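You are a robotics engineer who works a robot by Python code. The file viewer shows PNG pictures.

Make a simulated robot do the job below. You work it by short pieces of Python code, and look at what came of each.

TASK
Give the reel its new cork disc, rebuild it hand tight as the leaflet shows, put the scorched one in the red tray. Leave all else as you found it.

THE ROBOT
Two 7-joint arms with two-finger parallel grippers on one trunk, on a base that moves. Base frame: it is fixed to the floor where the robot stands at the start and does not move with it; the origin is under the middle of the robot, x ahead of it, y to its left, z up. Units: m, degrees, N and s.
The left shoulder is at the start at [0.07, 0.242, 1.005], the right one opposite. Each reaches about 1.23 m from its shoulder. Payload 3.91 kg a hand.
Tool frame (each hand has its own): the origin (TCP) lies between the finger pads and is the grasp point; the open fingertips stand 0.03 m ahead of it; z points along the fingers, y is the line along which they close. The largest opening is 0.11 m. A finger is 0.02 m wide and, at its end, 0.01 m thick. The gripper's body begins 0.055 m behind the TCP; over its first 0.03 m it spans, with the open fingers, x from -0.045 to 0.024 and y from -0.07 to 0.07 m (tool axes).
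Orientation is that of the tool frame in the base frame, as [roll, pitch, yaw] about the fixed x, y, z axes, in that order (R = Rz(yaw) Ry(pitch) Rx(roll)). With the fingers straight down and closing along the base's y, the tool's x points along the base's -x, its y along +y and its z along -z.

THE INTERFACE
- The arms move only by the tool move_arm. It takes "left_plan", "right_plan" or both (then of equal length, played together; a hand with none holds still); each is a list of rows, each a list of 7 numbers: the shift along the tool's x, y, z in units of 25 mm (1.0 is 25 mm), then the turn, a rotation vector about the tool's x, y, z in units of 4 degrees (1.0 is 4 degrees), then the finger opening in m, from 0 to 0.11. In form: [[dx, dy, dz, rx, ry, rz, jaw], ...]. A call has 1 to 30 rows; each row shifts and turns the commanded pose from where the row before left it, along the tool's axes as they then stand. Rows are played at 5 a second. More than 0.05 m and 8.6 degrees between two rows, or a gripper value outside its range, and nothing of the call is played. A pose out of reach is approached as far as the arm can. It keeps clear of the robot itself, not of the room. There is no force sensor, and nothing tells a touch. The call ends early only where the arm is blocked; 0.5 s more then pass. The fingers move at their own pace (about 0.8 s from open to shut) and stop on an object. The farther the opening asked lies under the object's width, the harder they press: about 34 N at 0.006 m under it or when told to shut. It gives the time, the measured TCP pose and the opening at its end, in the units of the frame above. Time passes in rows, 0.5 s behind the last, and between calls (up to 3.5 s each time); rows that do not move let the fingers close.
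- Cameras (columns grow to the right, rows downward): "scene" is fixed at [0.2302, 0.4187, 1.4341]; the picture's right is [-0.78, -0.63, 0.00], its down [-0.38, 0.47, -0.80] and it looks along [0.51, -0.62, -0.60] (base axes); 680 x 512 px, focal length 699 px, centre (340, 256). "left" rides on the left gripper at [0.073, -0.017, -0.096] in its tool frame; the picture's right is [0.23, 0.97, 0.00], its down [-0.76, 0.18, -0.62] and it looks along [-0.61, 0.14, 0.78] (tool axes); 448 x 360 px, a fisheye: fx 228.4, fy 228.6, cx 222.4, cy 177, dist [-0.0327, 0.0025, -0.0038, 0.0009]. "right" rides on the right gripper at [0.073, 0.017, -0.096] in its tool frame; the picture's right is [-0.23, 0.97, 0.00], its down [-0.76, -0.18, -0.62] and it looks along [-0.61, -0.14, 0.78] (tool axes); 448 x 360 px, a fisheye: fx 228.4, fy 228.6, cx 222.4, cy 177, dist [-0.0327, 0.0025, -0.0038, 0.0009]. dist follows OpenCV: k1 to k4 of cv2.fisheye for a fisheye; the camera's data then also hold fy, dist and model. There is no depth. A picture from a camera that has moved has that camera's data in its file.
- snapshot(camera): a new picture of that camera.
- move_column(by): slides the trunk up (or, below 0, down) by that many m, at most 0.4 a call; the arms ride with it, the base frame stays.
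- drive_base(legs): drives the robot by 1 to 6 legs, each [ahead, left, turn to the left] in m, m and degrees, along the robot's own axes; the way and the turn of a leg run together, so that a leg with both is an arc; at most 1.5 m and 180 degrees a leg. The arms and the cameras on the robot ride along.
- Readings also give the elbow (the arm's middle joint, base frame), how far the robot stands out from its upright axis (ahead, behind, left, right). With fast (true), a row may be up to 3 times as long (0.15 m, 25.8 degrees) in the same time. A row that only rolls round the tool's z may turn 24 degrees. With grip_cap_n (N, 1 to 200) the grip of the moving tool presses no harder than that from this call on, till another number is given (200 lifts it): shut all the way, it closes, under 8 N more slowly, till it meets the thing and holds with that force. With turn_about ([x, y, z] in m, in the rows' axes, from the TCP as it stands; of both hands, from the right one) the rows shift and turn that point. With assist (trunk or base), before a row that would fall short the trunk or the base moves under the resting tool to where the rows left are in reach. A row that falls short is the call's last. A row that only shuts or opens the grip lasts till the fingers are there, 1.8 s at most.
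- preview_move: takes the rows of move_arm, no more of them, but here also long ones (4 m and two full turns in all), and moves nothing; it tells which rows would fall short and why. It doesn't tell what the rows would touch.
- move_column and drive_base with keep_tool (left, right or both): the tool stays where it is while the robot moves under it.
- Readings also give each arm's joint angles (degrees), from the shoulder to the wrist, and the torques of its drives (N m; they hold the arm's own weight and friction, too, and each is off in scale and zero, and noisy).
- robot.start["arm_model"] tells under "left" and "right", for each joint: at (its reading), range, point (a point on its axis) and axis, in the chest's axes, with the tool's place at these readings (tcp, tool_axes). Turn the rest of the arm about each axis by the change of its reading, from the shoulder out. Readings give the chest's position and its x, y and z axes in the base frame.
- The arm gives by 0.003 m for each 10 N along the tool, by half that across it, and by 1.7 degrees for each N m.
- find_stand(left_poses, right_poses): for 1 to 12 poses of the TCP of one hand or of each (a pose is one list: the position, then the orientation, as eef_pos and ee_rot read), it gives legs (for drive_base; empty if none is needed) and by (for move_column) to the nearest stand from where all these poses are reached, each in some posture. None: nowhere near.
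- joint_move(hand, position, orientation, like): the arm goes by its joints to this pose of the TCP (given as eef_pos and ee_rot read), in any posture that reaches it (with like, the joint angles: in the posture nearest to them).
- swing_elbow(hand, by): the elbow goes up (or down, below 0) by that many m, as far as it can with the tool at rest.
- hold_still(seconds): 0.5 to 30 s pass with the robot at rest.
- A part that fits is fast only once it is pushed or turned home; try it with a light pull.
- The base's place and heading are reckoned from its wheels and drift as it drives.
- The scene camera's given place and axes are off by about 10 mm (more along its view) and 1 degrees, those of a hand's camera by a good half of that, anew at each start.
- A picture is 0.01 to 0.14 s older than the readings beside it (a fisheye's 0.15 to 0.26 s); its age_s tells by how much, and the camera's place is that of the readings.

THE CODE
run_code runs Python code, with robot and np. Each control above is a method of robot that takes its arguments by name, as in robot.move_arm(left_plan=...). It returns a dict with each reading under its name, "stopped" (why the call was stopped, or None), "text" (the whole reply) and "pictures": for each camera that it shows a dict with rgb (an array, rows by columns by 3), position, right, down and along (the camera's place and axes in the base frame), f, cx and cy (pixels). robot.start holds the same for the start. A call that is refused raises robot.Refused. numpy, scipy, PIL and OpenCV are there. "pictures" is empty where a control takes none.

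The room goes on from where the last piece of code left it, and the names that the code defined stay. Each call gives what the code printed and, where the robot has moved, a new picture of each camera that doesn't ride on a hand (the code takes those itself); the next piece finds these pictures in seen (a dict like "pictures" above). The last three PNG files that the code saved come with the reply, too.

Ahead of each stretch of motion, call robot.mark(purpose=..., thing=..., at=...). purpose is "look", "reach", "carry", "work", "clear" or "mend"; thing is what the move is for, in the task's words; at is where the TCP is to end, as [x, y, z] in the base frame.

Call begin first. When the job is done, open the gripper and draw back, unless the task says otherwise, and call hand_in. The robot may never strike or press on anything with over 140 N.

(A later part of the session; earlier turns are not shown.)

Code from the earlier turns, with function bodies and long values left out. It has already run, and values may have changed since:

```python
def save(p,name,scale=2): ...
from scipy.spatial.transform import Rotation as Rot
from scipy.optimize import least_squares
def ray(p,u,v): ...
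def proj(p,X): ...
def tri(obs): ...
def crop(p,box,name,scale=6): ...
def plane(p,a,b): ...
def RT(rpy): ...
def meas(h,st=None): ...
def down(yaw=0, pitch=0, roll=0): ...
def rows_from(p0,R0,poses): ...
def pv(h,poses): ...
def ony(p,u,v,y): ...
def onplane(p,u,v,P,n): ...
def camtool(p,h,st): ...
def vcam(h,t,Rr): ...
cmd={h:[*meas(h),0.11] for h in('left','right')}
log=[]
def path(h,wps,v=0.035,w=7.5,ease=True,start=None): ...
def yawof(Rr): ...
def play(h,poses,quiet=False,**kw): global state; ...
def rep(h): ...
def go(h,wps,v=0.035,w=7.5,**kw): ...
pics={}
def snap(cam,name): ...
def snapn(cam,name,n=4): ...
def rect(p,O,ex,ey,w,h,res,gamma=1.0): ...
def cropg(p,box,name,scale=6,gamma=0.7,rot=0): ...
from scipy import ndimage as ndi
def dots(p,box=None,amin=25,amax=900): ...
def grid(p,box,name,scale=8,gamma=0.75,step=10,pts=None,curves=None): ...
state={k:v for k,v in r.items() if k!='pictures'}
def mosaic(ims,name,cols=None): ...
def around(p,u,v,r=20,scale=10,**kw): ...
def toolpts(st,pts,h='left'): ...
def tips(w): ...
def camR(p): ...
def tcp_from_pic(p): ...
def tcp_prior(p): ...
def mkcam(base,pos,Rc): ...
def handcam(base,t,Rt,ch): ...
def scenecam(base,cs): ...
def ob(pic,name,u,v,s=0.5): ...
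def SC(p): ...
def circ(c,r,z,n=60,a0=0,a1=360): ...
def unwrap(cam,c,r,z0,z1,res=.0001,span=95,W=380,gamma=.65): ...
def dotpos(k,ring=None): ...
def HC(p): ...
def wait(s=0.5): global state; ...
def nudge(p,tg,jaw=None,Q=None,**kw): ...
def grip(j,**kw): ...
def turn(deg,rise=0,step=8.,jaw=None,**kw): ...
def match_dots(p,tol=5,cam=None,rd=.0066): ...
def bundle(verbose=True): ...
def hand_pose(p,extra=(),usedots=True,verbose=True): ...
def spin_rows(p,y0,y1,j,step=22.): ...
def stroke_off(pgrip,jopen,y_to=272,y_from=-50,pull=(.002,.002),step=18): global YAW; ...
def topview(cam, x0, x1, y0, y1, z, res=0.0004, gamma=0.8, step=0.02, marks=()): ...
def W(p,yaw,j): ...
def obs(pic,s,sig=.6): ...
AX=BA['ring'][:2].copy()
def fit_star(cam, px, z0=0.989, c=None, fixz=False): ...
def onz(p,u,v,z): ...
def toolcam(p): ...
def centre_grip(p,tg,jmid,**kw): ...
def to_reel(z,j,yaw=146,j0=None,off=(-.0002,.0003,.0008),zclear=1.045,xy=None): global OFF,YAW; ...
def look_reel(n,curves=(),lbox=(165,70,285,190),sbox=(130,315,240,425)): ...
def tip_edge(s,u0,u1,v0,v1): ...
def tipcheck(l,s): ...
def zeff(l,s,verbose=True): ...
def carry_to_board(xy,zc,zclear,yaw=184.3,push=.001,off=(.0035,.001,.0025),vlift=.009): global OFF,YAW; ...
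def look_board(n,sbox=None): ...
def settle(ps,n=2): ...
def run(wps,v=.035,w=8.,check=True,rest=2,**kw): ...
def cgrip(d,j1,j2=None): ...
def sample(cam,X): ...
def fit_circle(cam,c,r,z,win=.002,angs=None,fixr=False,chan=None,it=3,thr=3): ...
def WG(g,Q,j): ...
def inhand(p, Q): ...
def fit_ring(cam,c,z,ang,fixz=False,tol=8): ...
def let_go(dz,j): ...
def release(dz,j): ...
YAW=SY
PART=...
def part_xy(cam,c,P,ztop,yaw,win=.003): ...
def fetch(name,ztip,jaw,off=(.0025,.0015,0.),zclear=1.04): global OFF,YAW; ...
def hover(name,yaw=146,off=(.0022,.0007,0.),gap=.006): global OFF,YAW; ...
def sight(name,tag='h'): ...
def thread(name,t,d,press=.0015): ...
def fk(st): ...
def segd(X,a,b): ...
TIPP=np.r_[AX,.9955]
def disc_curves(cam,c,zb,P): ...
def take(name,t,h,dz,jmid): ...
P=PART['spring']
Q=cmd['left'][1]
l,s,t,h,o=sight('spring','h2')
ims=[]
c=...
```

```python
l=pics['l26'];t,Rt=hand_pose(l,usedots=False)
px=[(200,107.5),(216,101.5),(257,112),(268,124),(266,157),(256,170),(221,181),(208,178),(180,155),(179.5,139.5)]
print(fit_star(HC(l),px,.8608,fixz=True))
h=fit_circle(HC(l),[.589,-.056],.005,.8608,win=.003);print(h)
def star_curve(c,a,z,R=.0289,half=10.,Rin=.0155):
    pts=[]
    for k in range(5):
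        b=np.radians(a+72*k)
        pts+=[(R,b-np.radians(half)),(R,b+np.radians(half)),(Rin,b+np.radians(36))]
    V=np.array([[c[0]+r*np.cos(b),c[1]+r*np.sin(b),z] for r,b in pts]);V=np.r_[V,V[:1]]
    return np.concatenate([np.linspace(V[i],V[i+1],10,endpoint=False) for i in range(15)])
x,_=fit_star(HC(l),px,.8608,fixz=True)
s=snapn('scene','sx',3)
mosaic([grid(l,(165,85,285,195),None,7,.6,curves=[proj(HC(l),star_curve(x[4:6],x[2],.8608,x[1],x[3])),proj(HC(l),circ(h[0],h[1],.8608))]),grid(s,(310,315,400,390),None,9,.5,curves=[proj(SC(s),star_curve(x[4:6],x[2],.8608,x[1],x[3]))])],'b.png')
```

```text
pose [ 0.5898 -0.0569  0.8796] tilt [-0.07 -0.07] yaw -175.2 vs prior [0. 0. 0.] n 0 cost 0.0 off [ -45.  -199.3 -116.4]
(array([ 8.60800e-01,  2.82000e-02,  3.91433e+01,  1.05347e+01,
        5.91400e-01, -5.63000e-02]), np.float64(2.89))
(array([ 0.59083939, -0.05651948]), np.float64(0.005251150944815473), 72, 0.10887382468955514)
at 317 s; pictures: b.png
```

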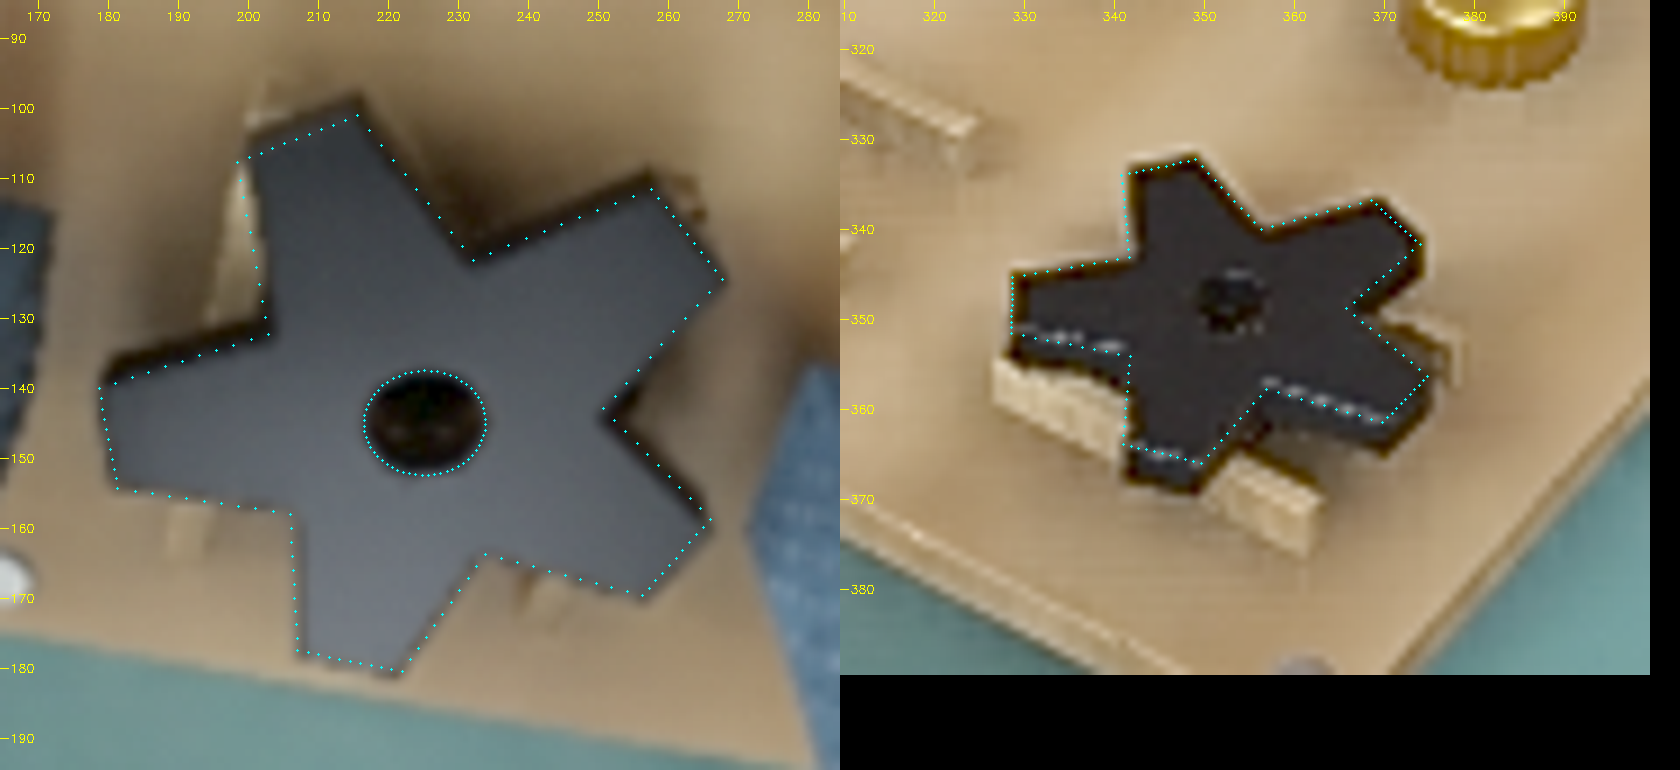

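```python
PART['star wheel']={'r':.0285,'h':.0127,'sup':.8481,'seat':.982,'xy':np.array([.5910,-.0564])}
robot.mark(purpose='clear',thing='spring',at=[*AX,1.04])
let_go(.001,.034)
l,t,h,o=fetch('star wheel',.8512,.072,off=(.0024,.0004,.0008))
x=np.array([0,.0282,39.1,10.5,*h[0]])
s=snapn('scene','sx',2)
mosaic([grid(l,(155,80,295,200),None,6,.6,curves=[proj(HC(l),star_curve(x[4:6],x[2],.8608,x[1],x[3])),proj(HC(l),circ(h[0],h[1],.8608))]),grid(s,(300,295,410,400),None,7,.5)],'b.png')
print(segd(TIPP,*fk(state)[4:6]))
```

```text
left t 320.9 pos [ 0.5913 -0.0561  0.8816] err mm [2.7 0.7 1.2] rot err [-0.09 -0.11  0.2 ] yaw -175.5 grip 0.0725 
   q [102.0, 26.0, -94.6, 118.6, -80.7, 85.2, 96.4] tau [44.41, -1.67, 19.21, -1.08, 0.47, -0.09, -0.05]
pose [ 0.5914 -0.0559  0.8816] tilt [ 0.12 -0.12] yaw -175.4 vs prior [0. 0. 0.] n 0 cost 0.0 off [2.8 0.9 1.2]
hole-TCP [-1.3  0.5] r 0.0053 rim-TCP [-1.9 -1.4] tip z 0.8516
(np.float64(0.10771688526600949), np.float64(0.4354160439411529))
at 321 s; pictures: scene, b.png
```

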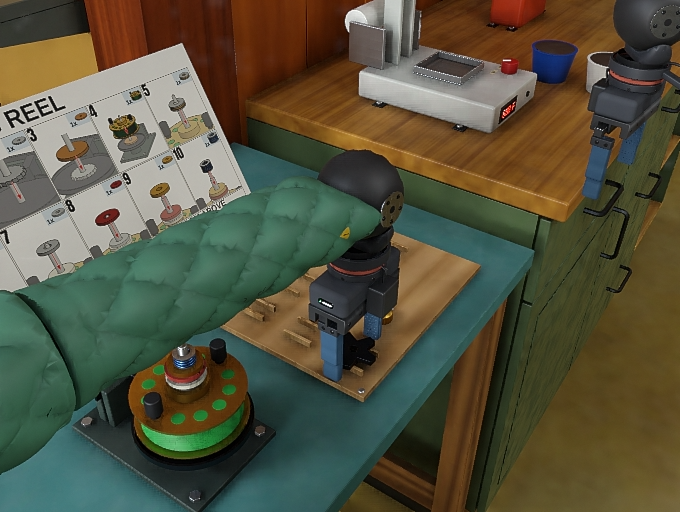

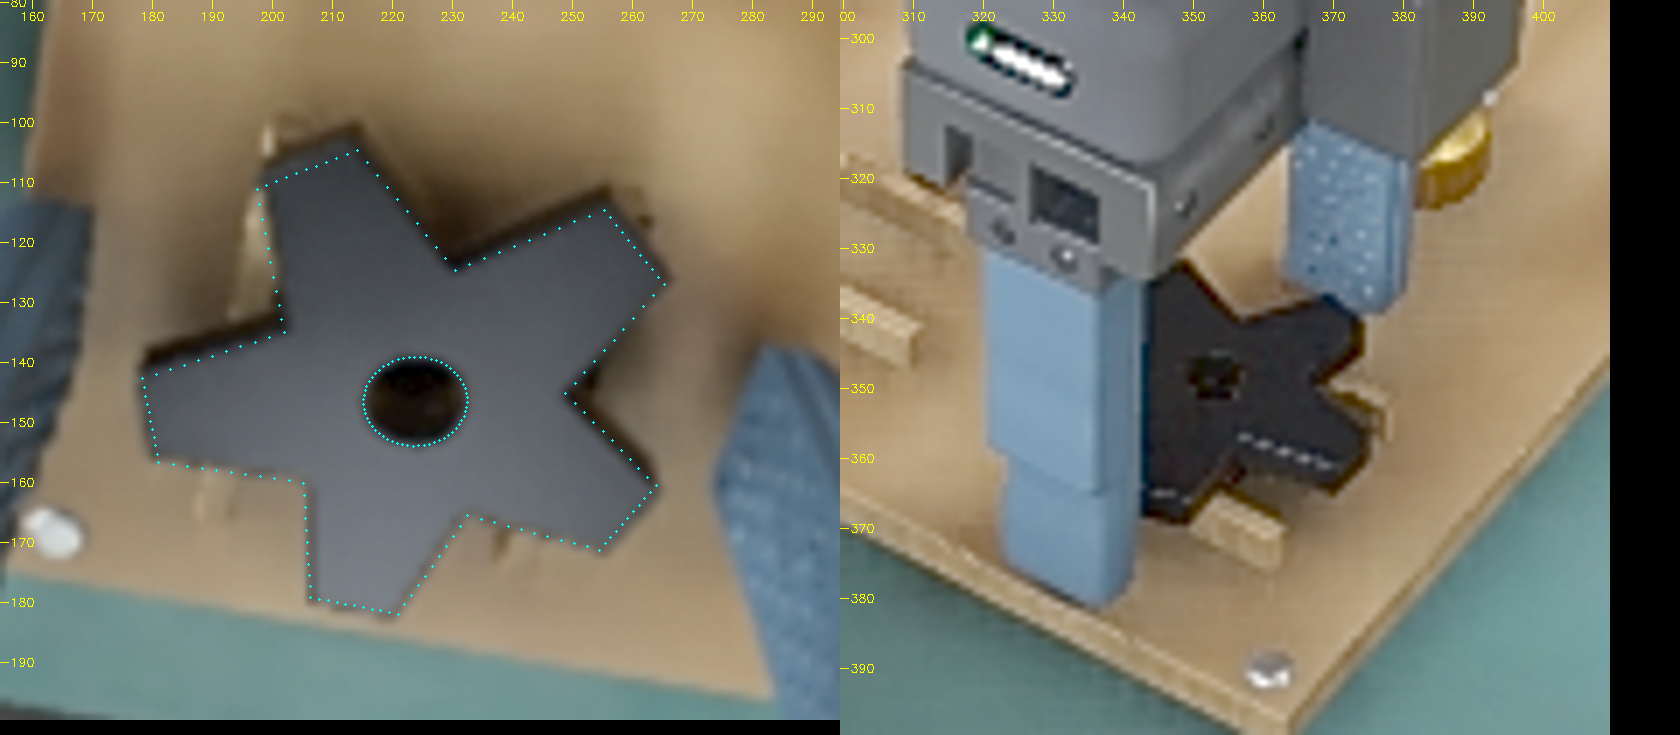

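```python
cgrip(np.array([-.0012,.0004,-.0003]),.066,.064)
l=snapn('left','lg_star',3);t,Rt=hand_pose(l,usedots=False)
P=PART['star wheel'];P['dz']=t[2]-P['sup'];ic=inhand(l,down(0))
hh=fit_circle(ic,[0,0],.0052,P['h']-P['dz'],win=.003);P['ih']=hh[0];print(P,hh)
h25=fit_circle(inhand(pics['l25'],down(0)),[0,0],.0052,P['h']-P['dz'],win=.003);print('l25',h25)
mosaic([grid(p,(155,80,295,200),None,6,.6,curves=[proj(ic,star_curve(hh[0],-1.3,P['h']-P['dz'],.0282,10.5)),proj(ic,circ(hh[0],hh[1],P['h']-P['dz']))]) for p in (l,pics['l19'])],'b.png')
```

```text
left t 322.1 pos [ 0.5893 -0.056   0.8809] err mm [1.9 0.4 0.8] rot err [0.  0.  0.2] yaw -175.5 grip 0.0561 
   q [102.0, 25.9, -94.6, 118.6, -80.5, 85.4, 96.4] tau [44.24, -2.59, 18.74, -1.58, 0.31, -0.08, -0.06]
pose [ 0.5893 -0.0561  0.8804] tilt [0.01 0.07] yaw -175.5 vs prior [0. 0. 0.] n 0 cost 0.0 off [1.9 0.3 0.3]
{'r': 0.0285, 'h': 0.0127, 'sup': 0.8481, 'seat': 0.982, 'xy': array([ 0.591 , -0.0564]), 'dz': np.float64(0.03231170847393183), 'ih': array([-3.74025676e-04,  9.47855512e-05])} (array([-3.74025676e-04,  9.47855512e-05]), np.float64(0.00533859106749837), 72, 0.11350274992889862)
l25 (array([-8.91950358e-04, -6.86592087e-05]), np.float64(0.0055721780380050805), 72, 0.16998701027262209)
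at 322 s; pictures: scene, b.png
```

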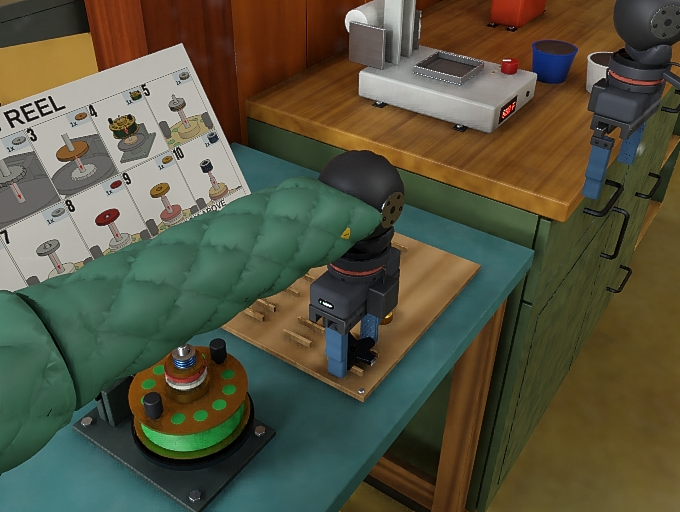

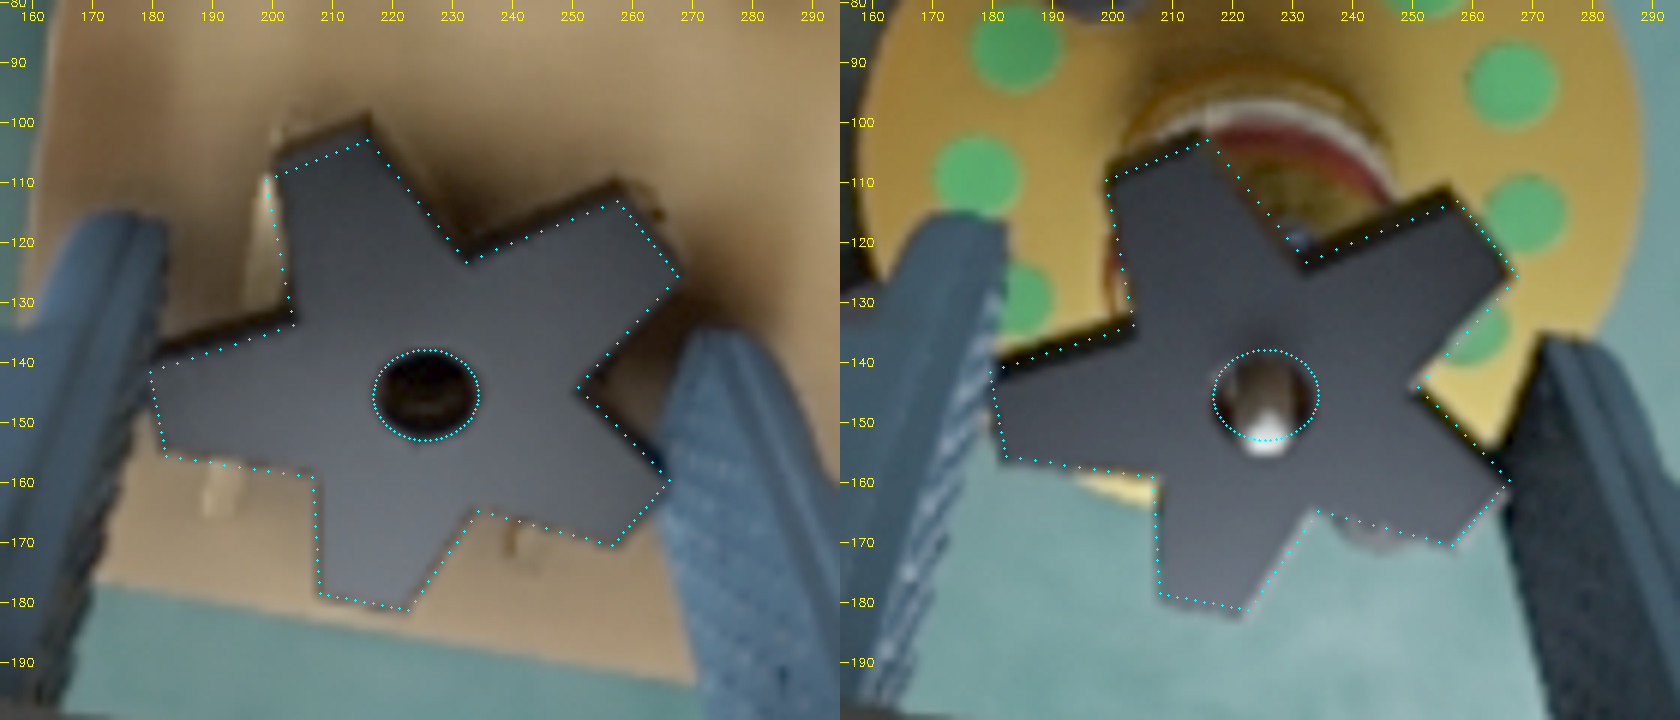

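```python
PART['star wheel']['dz']=.0327
l,s,t,h,o=hover('star wheel',yaw=274.5,off=(.0015,.0015,.001))
mosaic([grid(l,(150,50,300,200),None,6,.7,curves=[proj(HC(l),circ(h[0],h[1],t[2]-.02))]),grid(s,(130,280,240,405),None,7,.6,curves=[proj(SC(s),star_curve(AX,274.5-1.3,t[2]-.02,.0282,10.5))])],'b.png')
print(state['text'])
```

```text
left t 326.0 pos [0.637  0.1419 1.0331] err mm [ 1.8  0.9 -0.1] rot err [ 0.02 -0.2   0.1 ] yaw -85.4 grip 0.0561 
   q [118.8, 45.3, -98.7, 116.7, -67.0, 91.6, 164.9] tau [38.6, -9.78, 18.3, -4.84, 0.43, -0.06, -0.06]
pose [0.6374 0.1413 1.0326] tilt [0.12 0.01] yaw -85.2 vs prior [-0.5 -0.5 -0. ] n 5 cost 0.5 off [ 2.2  0.3 -0.6]
ring [0.6363 0.1431 0.9307 2.1777] 6 | hole-AX [ 0.9 -1.7] 0.0058 rim-AX [-1.3 -1.2] grip-AX [ 0.7 -1.2] scene-AX [-1.4 -1.1] bottom z 0.9999
t: 326.0
left_eef_pos: [0.637, 0.1419, 1.0331]
left_ee_rot: [179.8, 0.0, 94.6]
left_grip_width: 0.0561
left_joint angles: [118.8, 45.3, -98.7, 116.7, -67.0, 91.6, 164.9]
left_joint torques: [38.6, -9.78, 18.3, -4.84, 0.43, -0.06, -0.06]
left_elbow: [0.4287, 0.6006, 1.1954]
right_eef_pos: [0.4652, -0.4418, 0.9973]
right_ee_rot: [-180.0, -0.2, -180.0]
right_grip_width: 0.11
right_joint angles: [13.3, 116.9, -1.1, 134.4, 117.9, -80.9, 38.7]
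right_joint torques: [14.0, 41.75, 9.4, -4.89, 0.03, -0.13, -0.06]
right_elbow: [0.048, -0.728, 1.2487]
left joints allow a turn about the tool's z of: [340.0, -10.0]
trunk travel left (down, up): [-0.452, 0.488]
robot x, y, heading: [0.0018, -0.0005, -0.3]
stands out: [0.695, 0.27, 0.683, 0.827]
chest position: [0.0066, -0.001, 1.0057]
chest axes: [[1.0, 0.0001, -0.0064], [-0.0001, 1.0, 0.0015], [0.0064, -0.0015, 1.0]]
at 326 s; pictures: scene, b.png
```

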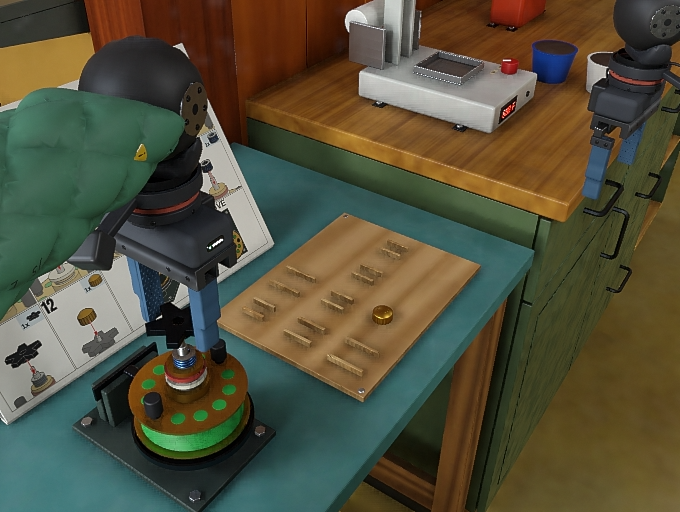

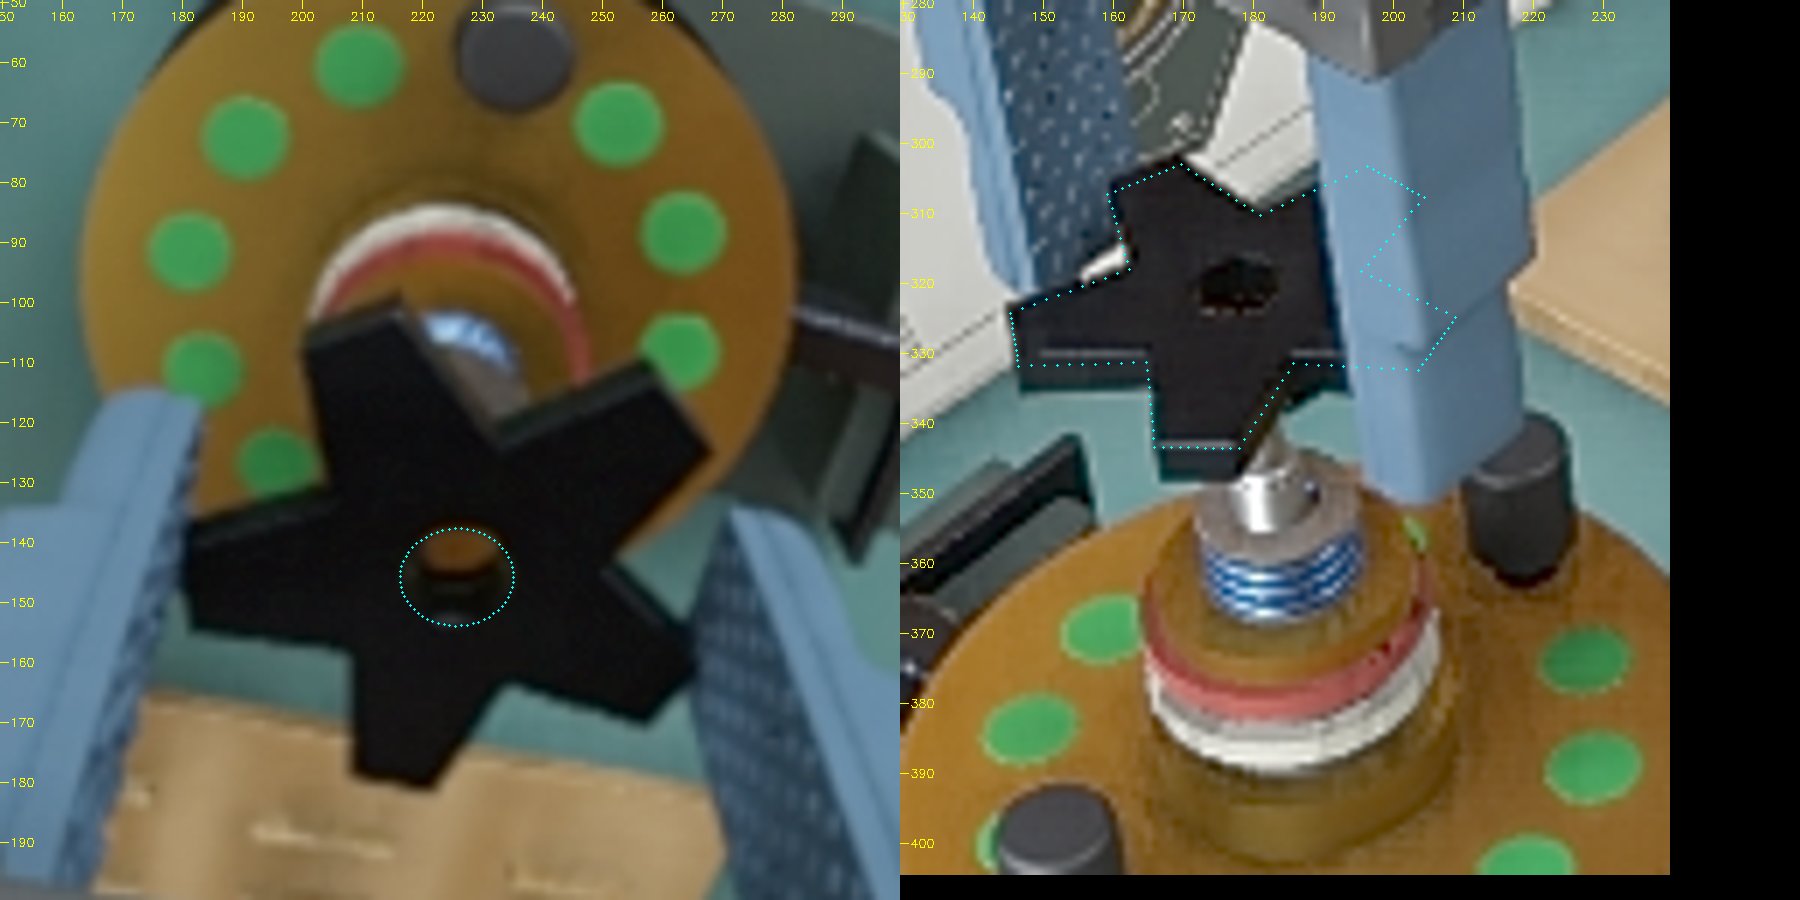

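```python
P=PART['star wheel'];c=cmd['left'][0];Q=cmd['left'][1]
run([(c+[-.0004,.0009,-.002],Q,0.),(np.r_[c[0]-.0004,c[1]+.0009,.9865+P['dz']],Q,0.)],v=.005,rest=2,check=False)
def star_look(tag,az=None):
    l=snapn('left','lst'+tag,3);s=snapn('scene','sst'+tag,3);t,Rt=hand_pose(l);ic=inhand(l,down(0));P=PART['star wheel']
    print('TCP-AX',((t[:2]-AX)*1e3).round(1),'bottom z if in hand as before',round(t[2]-P['dz'],4))
    mosaic([grid(l,(155,70,295,200),None,6,.55,curves=[proj(ic,star_curve(P['ih'],-1.3,P['h']-P['dz'],.0282,10.5))]),grid(s,(130,290,240,405),None,7,.6,curves=[proj(SC(s),star_curve(AX,YAW-1.3 if az is None else az,t[2]-P['dz']+P['h'],.0282,10.5))])],'b.png')
    return l,s,t
l,s,t=star_look('a')
```

```text
left t 327.3 pos [0.6364 0.1428 1.0198] err mm [1.6 0.9 0.6] rot err [ 0.02 -0.2   0.1 ] yaw -85.4 grip 0.0561 
   q [118.0, 45.6, -99.1, 117.6, -68.1, 90.8, 165.2] tau [38.76, -10.14, 18.19, -5.19, 0.55, -0.02, -0.06]
pose [0.6362 0.1424 1.0193] tilt [0.11 0.04] yaw -85.3 vs prior [-0.3 -0.2 -0.1] n 5 cost 0.4 off [1.4 0.5 0.1]
TCP-AX [-0.6 -0.5] bottom z if in hand as before 0.9866
at 327 s; pictures: scene, b.png
```

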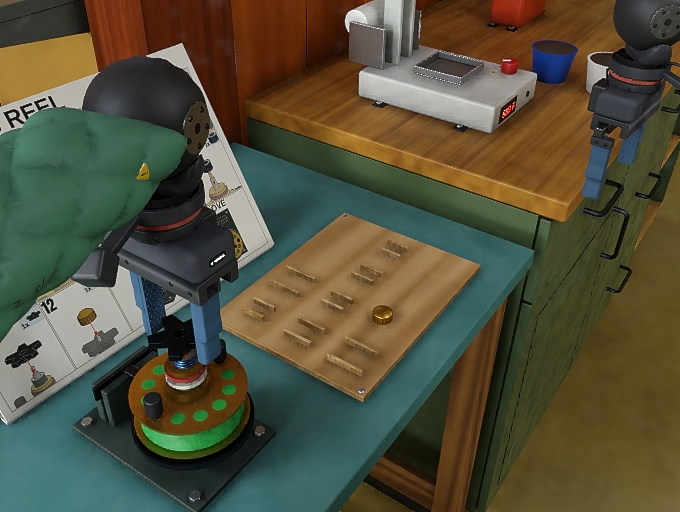

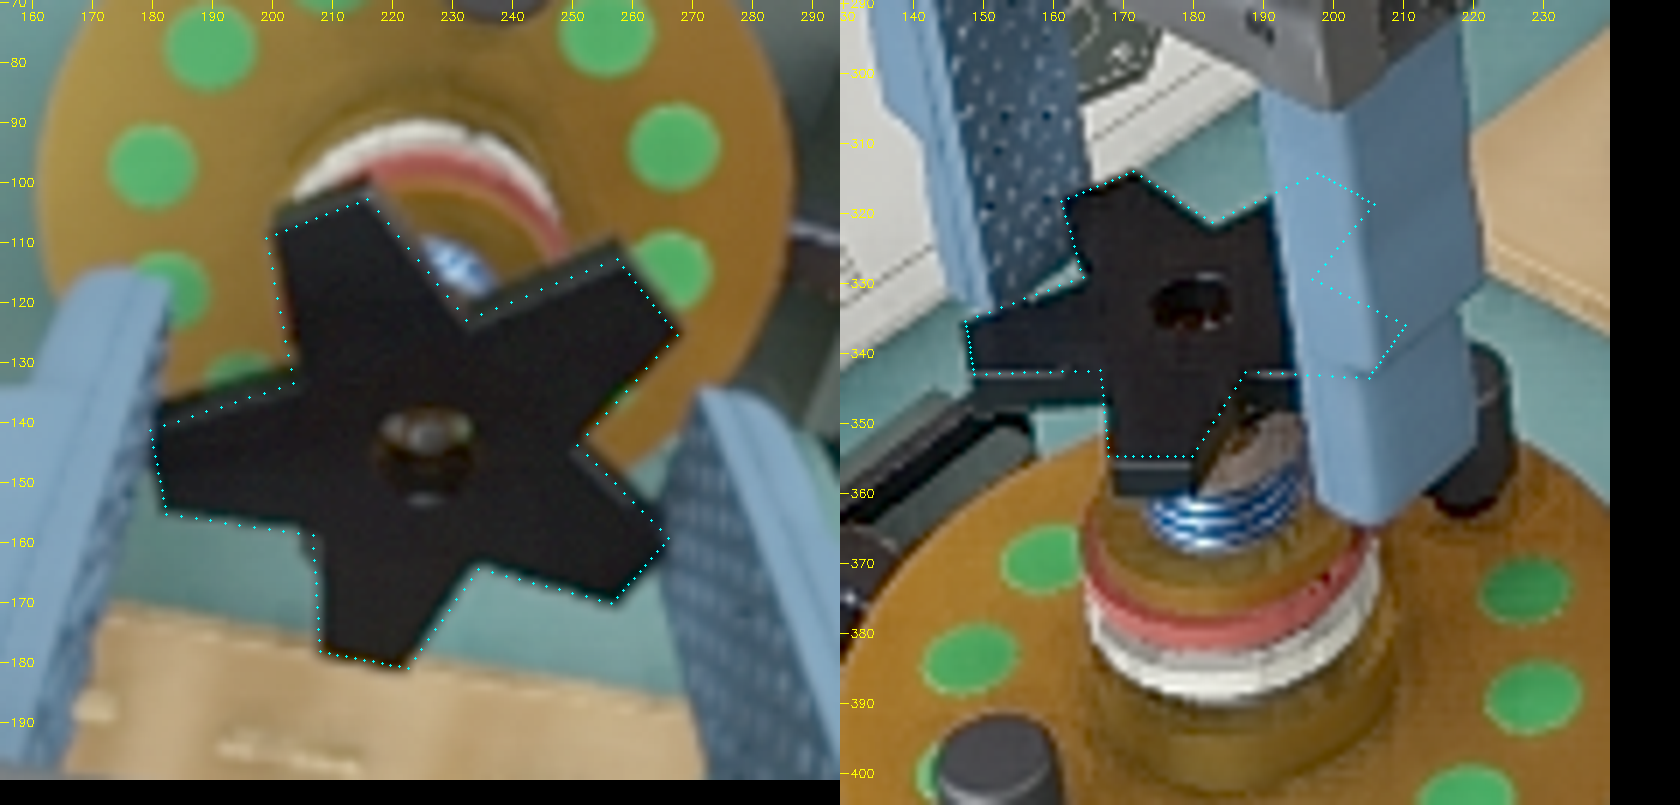

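```python
c=cmd['left'][0];Q=cmd['left'][1]
run([(np.r_[c[0]+.0004,c[1]+.0001,1.0122],Q,0.)],v=.003,rest=1,check=False)
l,s,t=star_look('b')
```

```text
left t 328.4 pos [0.6368 0.142  1.0144] err mm [ 1.6 -0.   2.2] rot err [-0.01  0.1   0.2 ] yaw -85.3 grip 0.0561 
   q [117.7, 45.5, -99.3, 117.6, -68.3, 90.6, 165.2] tau [36.63, -8.62, 16.64, -6.2, -0.47, -0.18, -0.12]
pose [0.6369 0.1421 1.0143] tilt [-0.11  0.08] yaw -85.3 vs prior [0.5 0.2 0.6] n 5 cost 0.8 off [1.6 0.1 2.1]
TCP-AX [ 0.1 -0.8] bottom z if in hand as before 0.9816
at 328 s; pictures: scene, b.png
```

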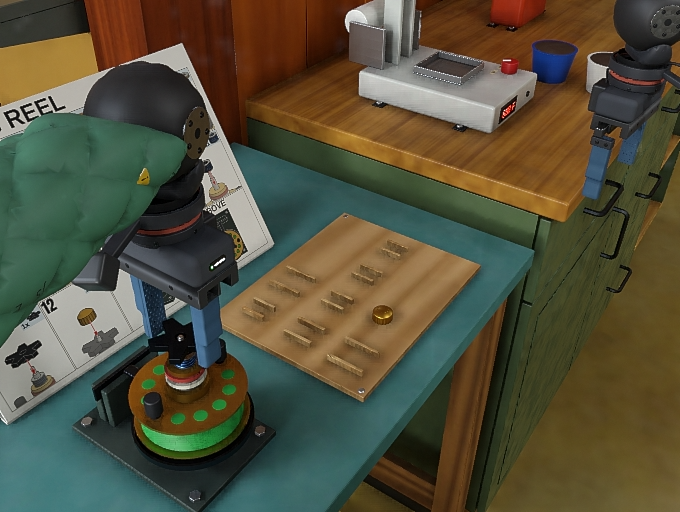

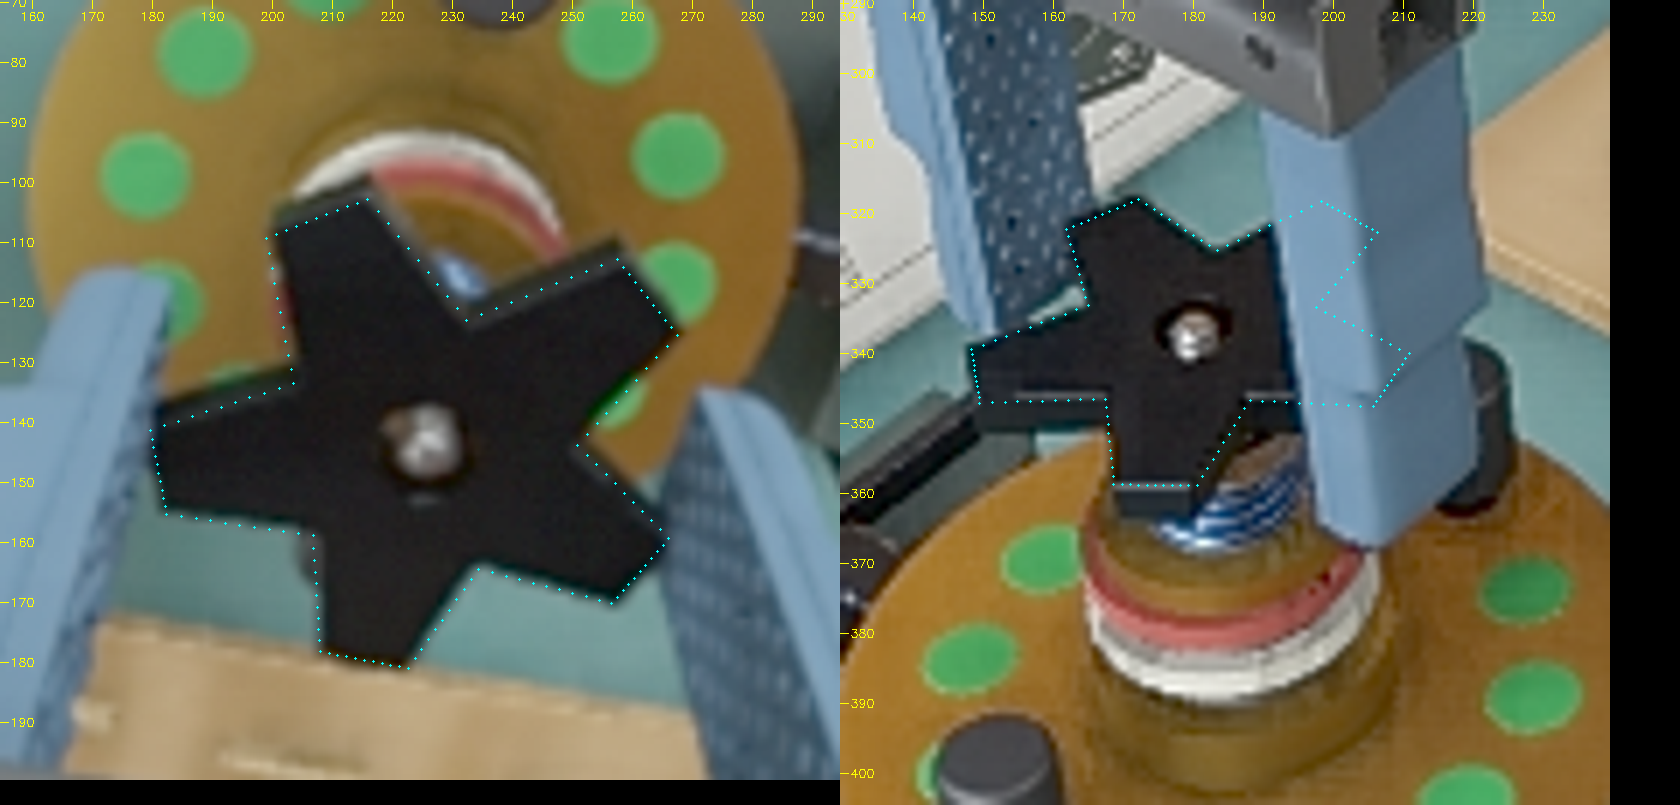

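```python
robot.mark(purpose='work',thing='star wheel',at=[*AX,1.009])
c=cmd['left'][0]+[0,.0003,-.0006]
ps=[(c,down(YAW-5),0.)]+spin_rows(c,YAW-5,-49.5,0.,18)
print(robot.preview_move(left_plan=rows_from(cmd['left'][0],cmd['left'][1],ps))['text'])
play('left',ps);YAW=-49.5
l,s,t=star_look('c')
```

```text
every row is in reach
left t 332.8 pos [0.6367 0.1427 1.0133] err mm [1.5 0.4 1.7] rot err [-0.36 -0.04  0.5 ] yaw -49.0 grip 0.0561 
   q [97.9, 45.2, -75.6, 117.8, -75.8, 104.3, -153.9] tau [40.27, -2.53, 17.95, -2.21, 0.55, 0.45, -0.09]
pose [0.6372 0.1425 1.0132] tilt [ 0.07 -0.33] yaw -46.6 vs prior [-0.4  0.1 -0.1] n 4 cost 2.1 off [1.9 0.1 1.6]
TCP-AX [ 0.4 -0.4] bottom z if in hand as before 0.9805
at 333 s; pictures: scene, b.png
```

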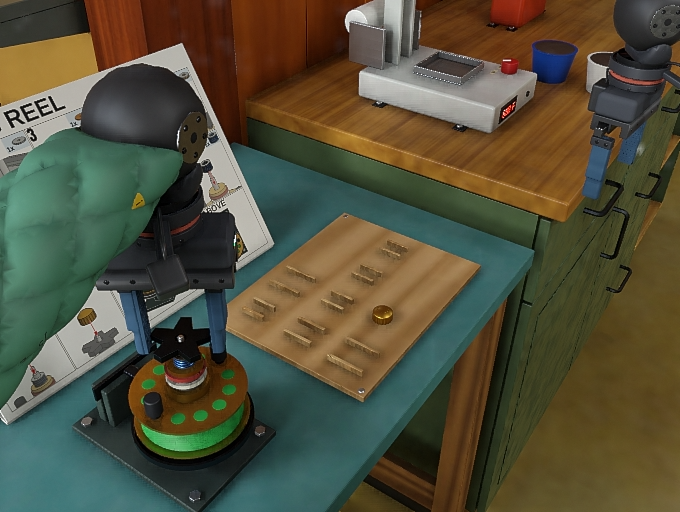

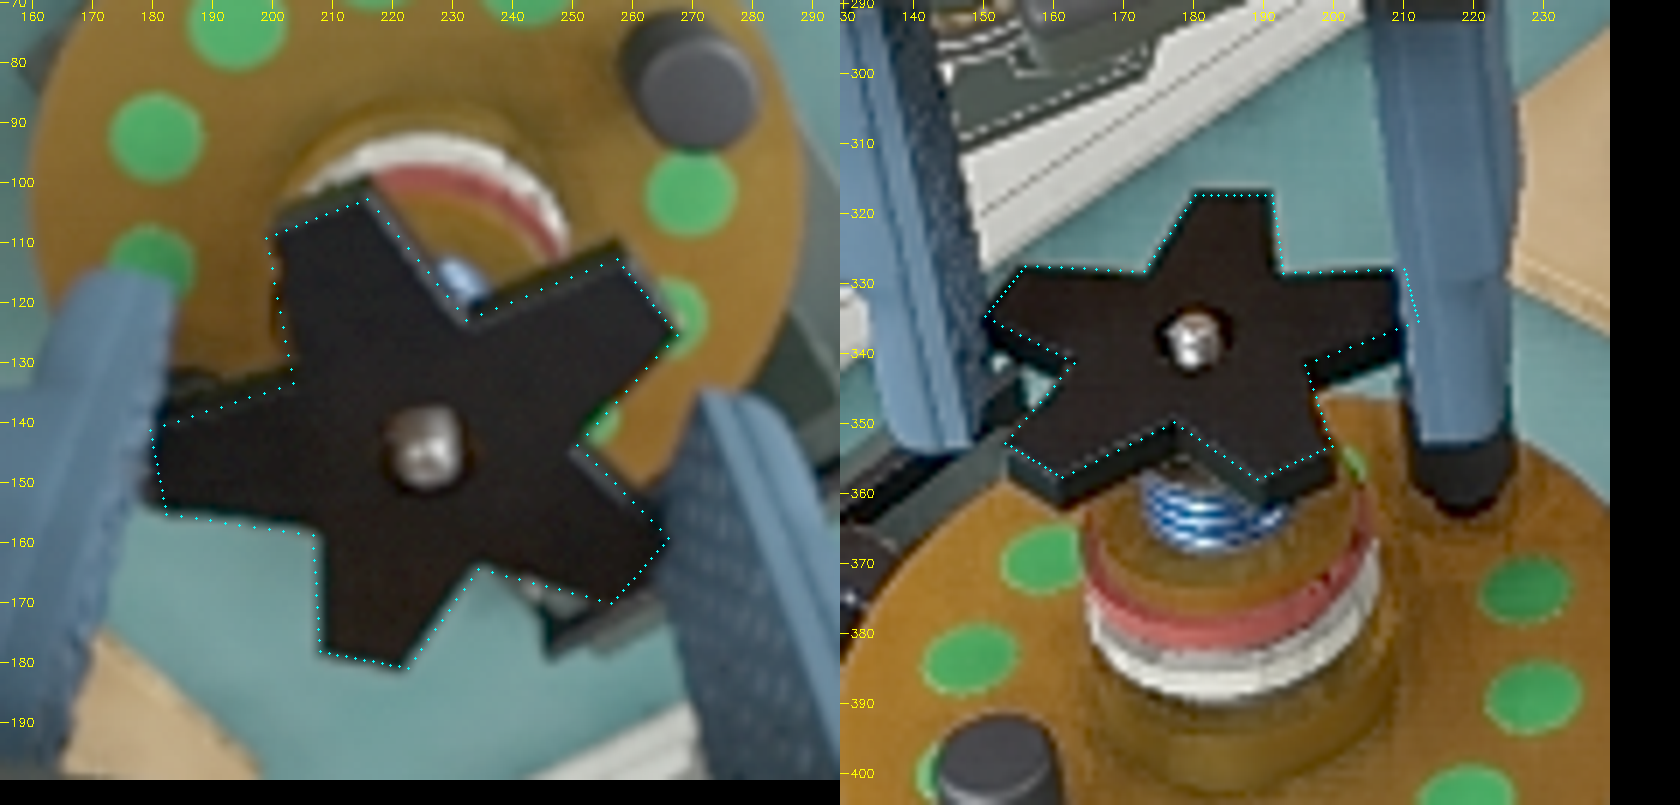

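```python
def stroke_on(pgrip,jopen,y_from=274.5,y_to=-49.5,sink=.001,step=18,**kw):
    global YAW
    ps=[(pgrip,down(YAW),jopen)]+spin_rows(pgrip,YAW,y_from,jopen,23);YAW=y_from
    ps+=[(pgrip,down(YAW),0.)]
    play('left',ps,**kw)
    p2=pgrip-[0,0,sink]
    ps=[(p2,down(YAW-5),0.)]+spin_rows(p2,YAW-5,y_to,0.,step);YAW=y_to
    return play('left',ps)
print(cmd['left'][0])
stroke_on(np.array([.6352,.1423,1.0122]),.070)
l,s,t=star_look('d')
```

```text
[0.63522773 0.14231063 1.0116    ]
left t 338.0 pos [0.6368 0.1434 1.0133] err mm [1.6 1.1 1.1] rot err [-0.02  0.3   0.3 ] yaw -85.2 grip 0.0561 
   q [122.1, 45.1, -104.8, 117.7, -66.5, 87.2, 164.1] tau [38.95, -10.96, 19.04, -6.93, 0.09, -0.24, -0.07]
left t 342.4 pos [0.6363 0.1439 1.0124] err mm [1.1 1.6 1.2] rot err [-0.07  0.08  0.5 ] yaw -49.0 grip 0.0561 
   q [98.1, 45.1, -75.9, 117.7, -75.5, 104.5, -153.9] tau [41.89, -7.51, 19.34, -2.61, 0.08, -1.08, -0.05]
pose [0.6364 0.1435 1.0116] tilt [-0.16 -0.02] yaw -46.6 vs prior [-0.2 -0.7 -0. ] n 4 cost 2.3 off [1.2 1.2 0.4]
TCP-AX [-0.4  0.7] bottom z if in hand as before 0.9789
at 342 s; pictures: scene, b.png
```

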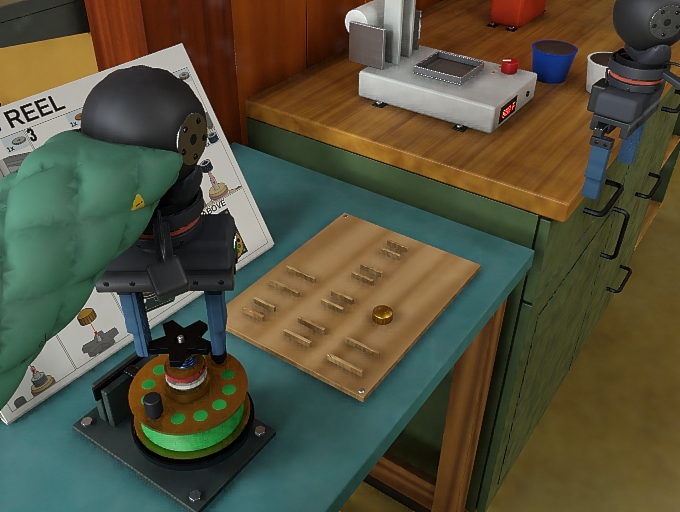

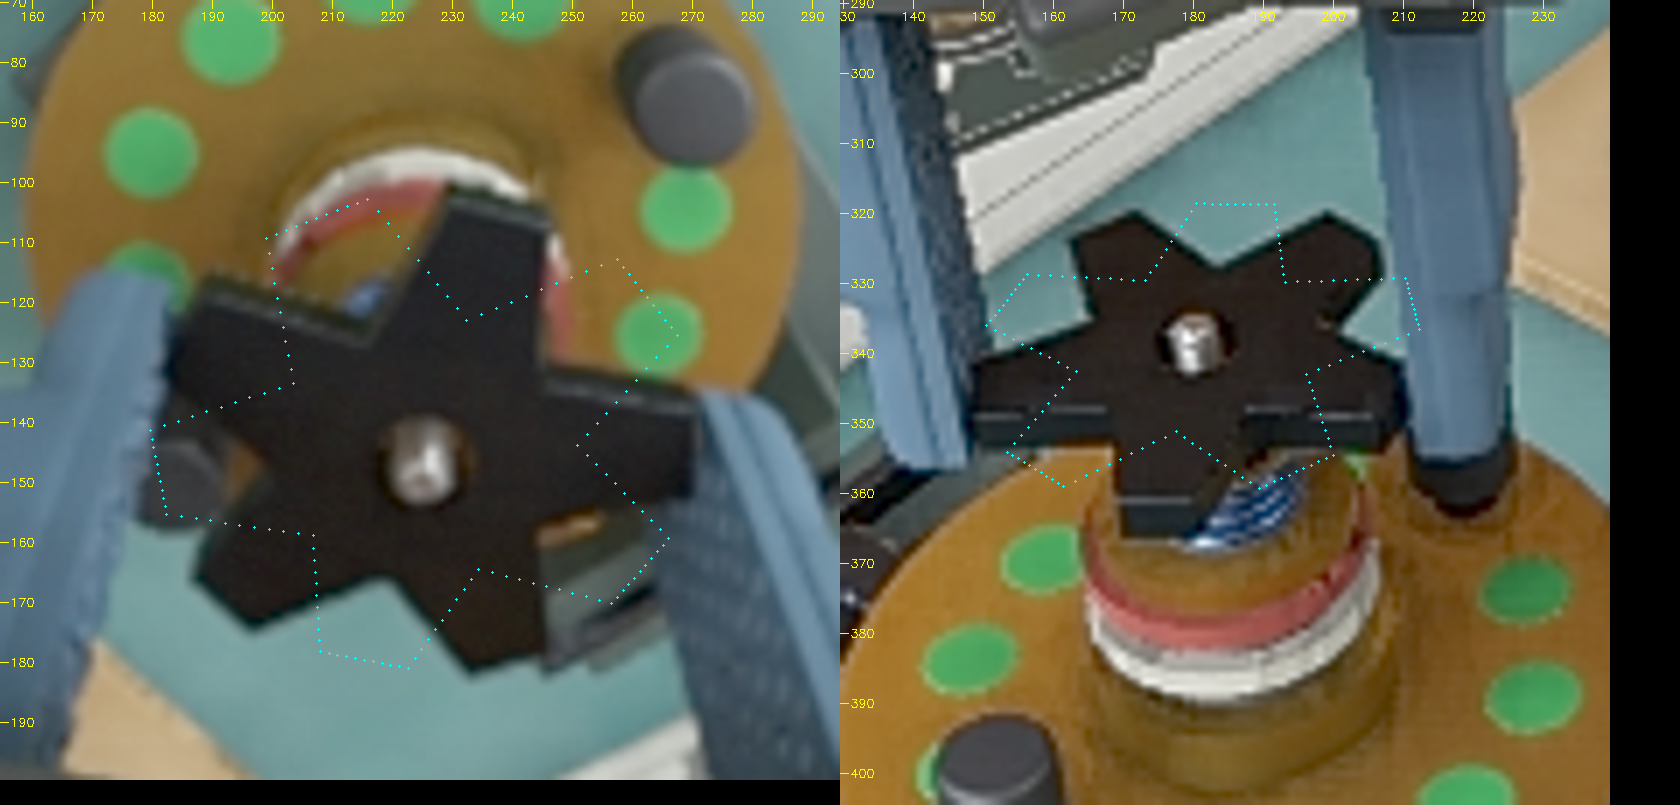

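```python
def star_fit_scene(s,az0,z0,umin=150,umax=207,show=False):
    cam=SC(s);g=s['f32'].mean(-1) if 'f32' in s else s['rgb'].astype(float).mean(-1);g=ndi.gaussian_filter(g,.4)
    x=np.array([z0,az0])
    for it in range(4):
        X=star_curve(AX,x[1],x[0],.0284,10.5);uv=proj(cam,X);T=np.roll(uv,-1,0)-np.roll(uv,1,0);T/=np.linalg.norm(T,axis=1)[:,None]
        N=np.c_[-T[:,1],T[:,0]];cc=uv.mean(0)
        if np.mean(np.sum(N*(uv-cc),1))<0:N=-N
        k=np.arange(len(uv))%10;ok=(k>=2)&(k<=8)&(N[:,1]<-.15)&(uv[:,0]>umin)&(uv[:,0]<umax)
        ds=np.linspace(-2.5,2.5,51);E=[];I=[]
        for i in np.where(ok)[0]:
            q=uv[i]+ds[:,None]*N[i];v=ndi.map_coordinates(g,[q[:,1],q[:,0]],order=1)
            lo,hi=np.median(v[:10]),np.median(v[-10:])
            if hi-lo<40 or lo>50: continue
            j=np.argmax(v>(lo+hi)/2)
            if j==0: continue
            d=ds[j-1]+.1*((lo+hi)/2-v[j-1])/(v[j]-v[j-1]);E.append(uv[i]+d*N[i]);I.append(i)
        E=np.array(E);I=np.array(I)
        f=lambda y:np.sum((proj(cam,star_curve(AX,y[1],y[0],.0284,10.5))[I]-E)*N[I],1)
        r=least_squares(f,x,x_scale=[1e-3,1],loss='cauchy',f_scale=.3);x=r.x
    return round(x[0],5),round(x[1],2),len(I),round(float(np.median(np.abs(r.fun))),2)
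for n,a,z in [('s17',22.5,.9887),('s15',22.5,.9887),('s14',22.5,.9887),('s1',22.5,.9887),('s19',58.5,.989),('sstb',273.2,.9943),('sstc',-50.8,.993),('sstd',-14.8,.9917)]:
    try: print(n,pics[n].get('st',{}).get('t'),star_fit_scene(pics[n],a,z))
    except Exception as e: print(n,e)
mosaic([grid(pics[n],(135,300,230,385),None,5,.6) for n in('s1','s15','s17','sstd')],'b.png')
```

```text
s17 63.2 (np.float64(0.98883), np.float64(22.84), 45, 0.28)
s15 57.1 (np.float64(0.98883), np.float64(22.86), 45, 0.28)
s14 53.5 (np.float64(0.9897), np.float64(22.34), 15, 0.18)
s1 2.8 (np.float64(0.98891), np.float64(22.72), 36, 0.25)
s19 67.3 (np.float64(0.98934), np.float64(57.54), 21, 0.29)
sstb 328.4 (np.float64(0.99478), np.float64(273.26), 17, 0.19)
sstc 332.8 (np.float64(0.99348), np.float64(-50.83), 40, 0.19)
sstd 342.4 (np.float64(0.99202), np.float64(-14.62), 37, 0.17)
at 342 s; pictures: b.png
```

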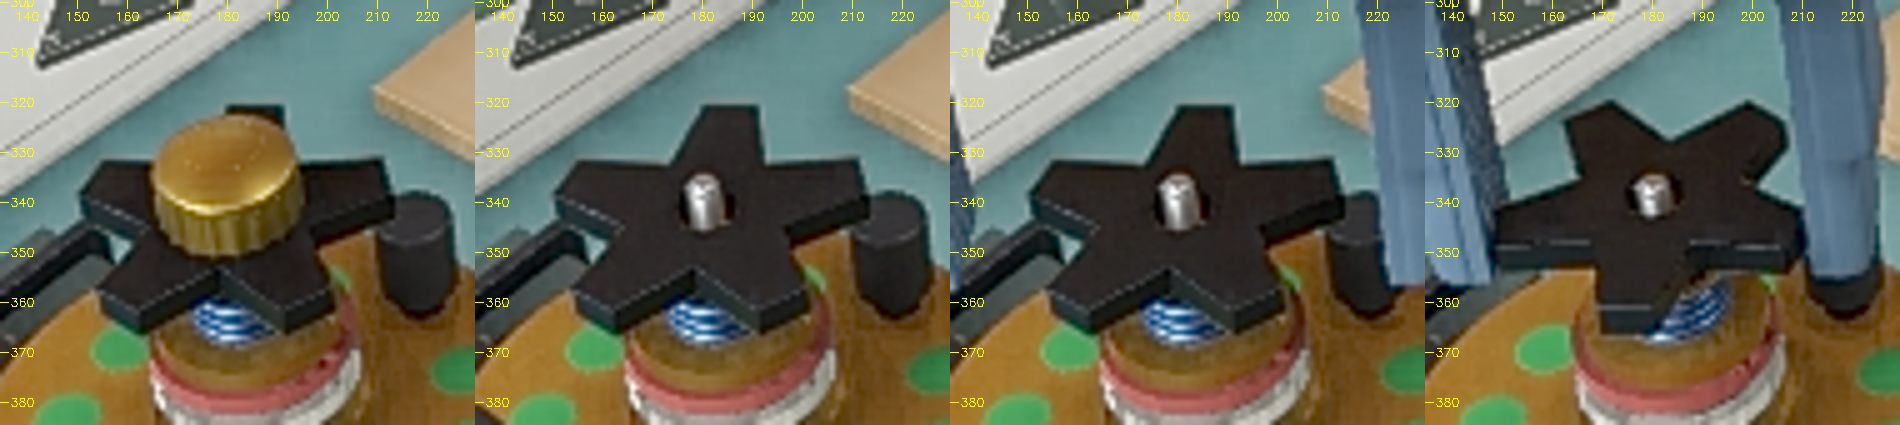

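```python
stroke_on(np.array([.6352,.1420,1.0107]),.070)
s=snapn('scene','sste',3);f=star_fit_scene(s,-50.8,.9906);print(f)
if abs(f[0]-.99067)<.0004 and abs(state['left_joint torques'][-1])<.25:
    stroke_on(np.array([.6352,.1420,1.0094]),.070)
    l,s,t=star_look('f',az=-14.8);print(star_fit_scene(s,-14.8,.9893))
```

```text
left t 347.4 pos [0.6371 0.1428 1.0106] err mm [ 1.9  0.8 -0.1] rot err [-0.11  0.09  0.3 ] yaw -85.2 grip 0.0561 
   q [121.7, 45.1, -104.7, 117.9, -66.9, 87.0, 164.2] tau [38.91, -9.6, 18.29, -5.48, 0.41, 0.64, -0.05]
left t 351.9 pos [0.6374 0.1426 1.0087] err mm [ 2.2  0.6 -1. ] rot err [-0.14  0.01  0.2 ] yaw -49.3 grip 0.0561 
   q [97.5, 45.1, -75.7, 117.9, -76.0, 104.3, -154.1] tau [43.78, -4.06, 21.41, -3.4, 0.01, -0.41, -0.11]
(np.float64(0.99072), np.float64(-50.7), 35, 0.19)
left t 356.9 pos [0.6376 0.1429 1.0123] err mm [2.4 0.9 2.9] rot err [0.19 0.12 0.6 ] yaw -84.9 grip 0.0561 
   q [121.4, 45.1, -104.1, 117.8, -66.9, 87.6, 164.6] tau [37.53, -11.79, 18.36, -3.81, 0.95, -0.65, -0.03]
left t 361.3 pos [0.6376 0.1435 1.0101] err mm [2.4 1.5 1.7] rot err [-0.05  0.22  0.6 ] yaw -48.9 grip 0.0561 
   q [97.5, 45.1, -75.7, 117.8, -76.0, 104.5, -153.7] tau [40.36, -6.37, 18.64, -3.33, -0.04, -1.2, -0.03]
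pose [0.6368 0.143  1.01  ] tilt [-0.16 -0.02] yaw -45.5 vs prior [-0.9 -0.3 -0.2] n 4 cost 4.0 off [1.6 1.  1.6]
TCP-AX [0.  0.1] bottom z if in hand as before 0.9773
(np.float64(0.98941), np.float64(-13.84), 38, 0.28)
at 361 s; pictures: scene, b.png
```

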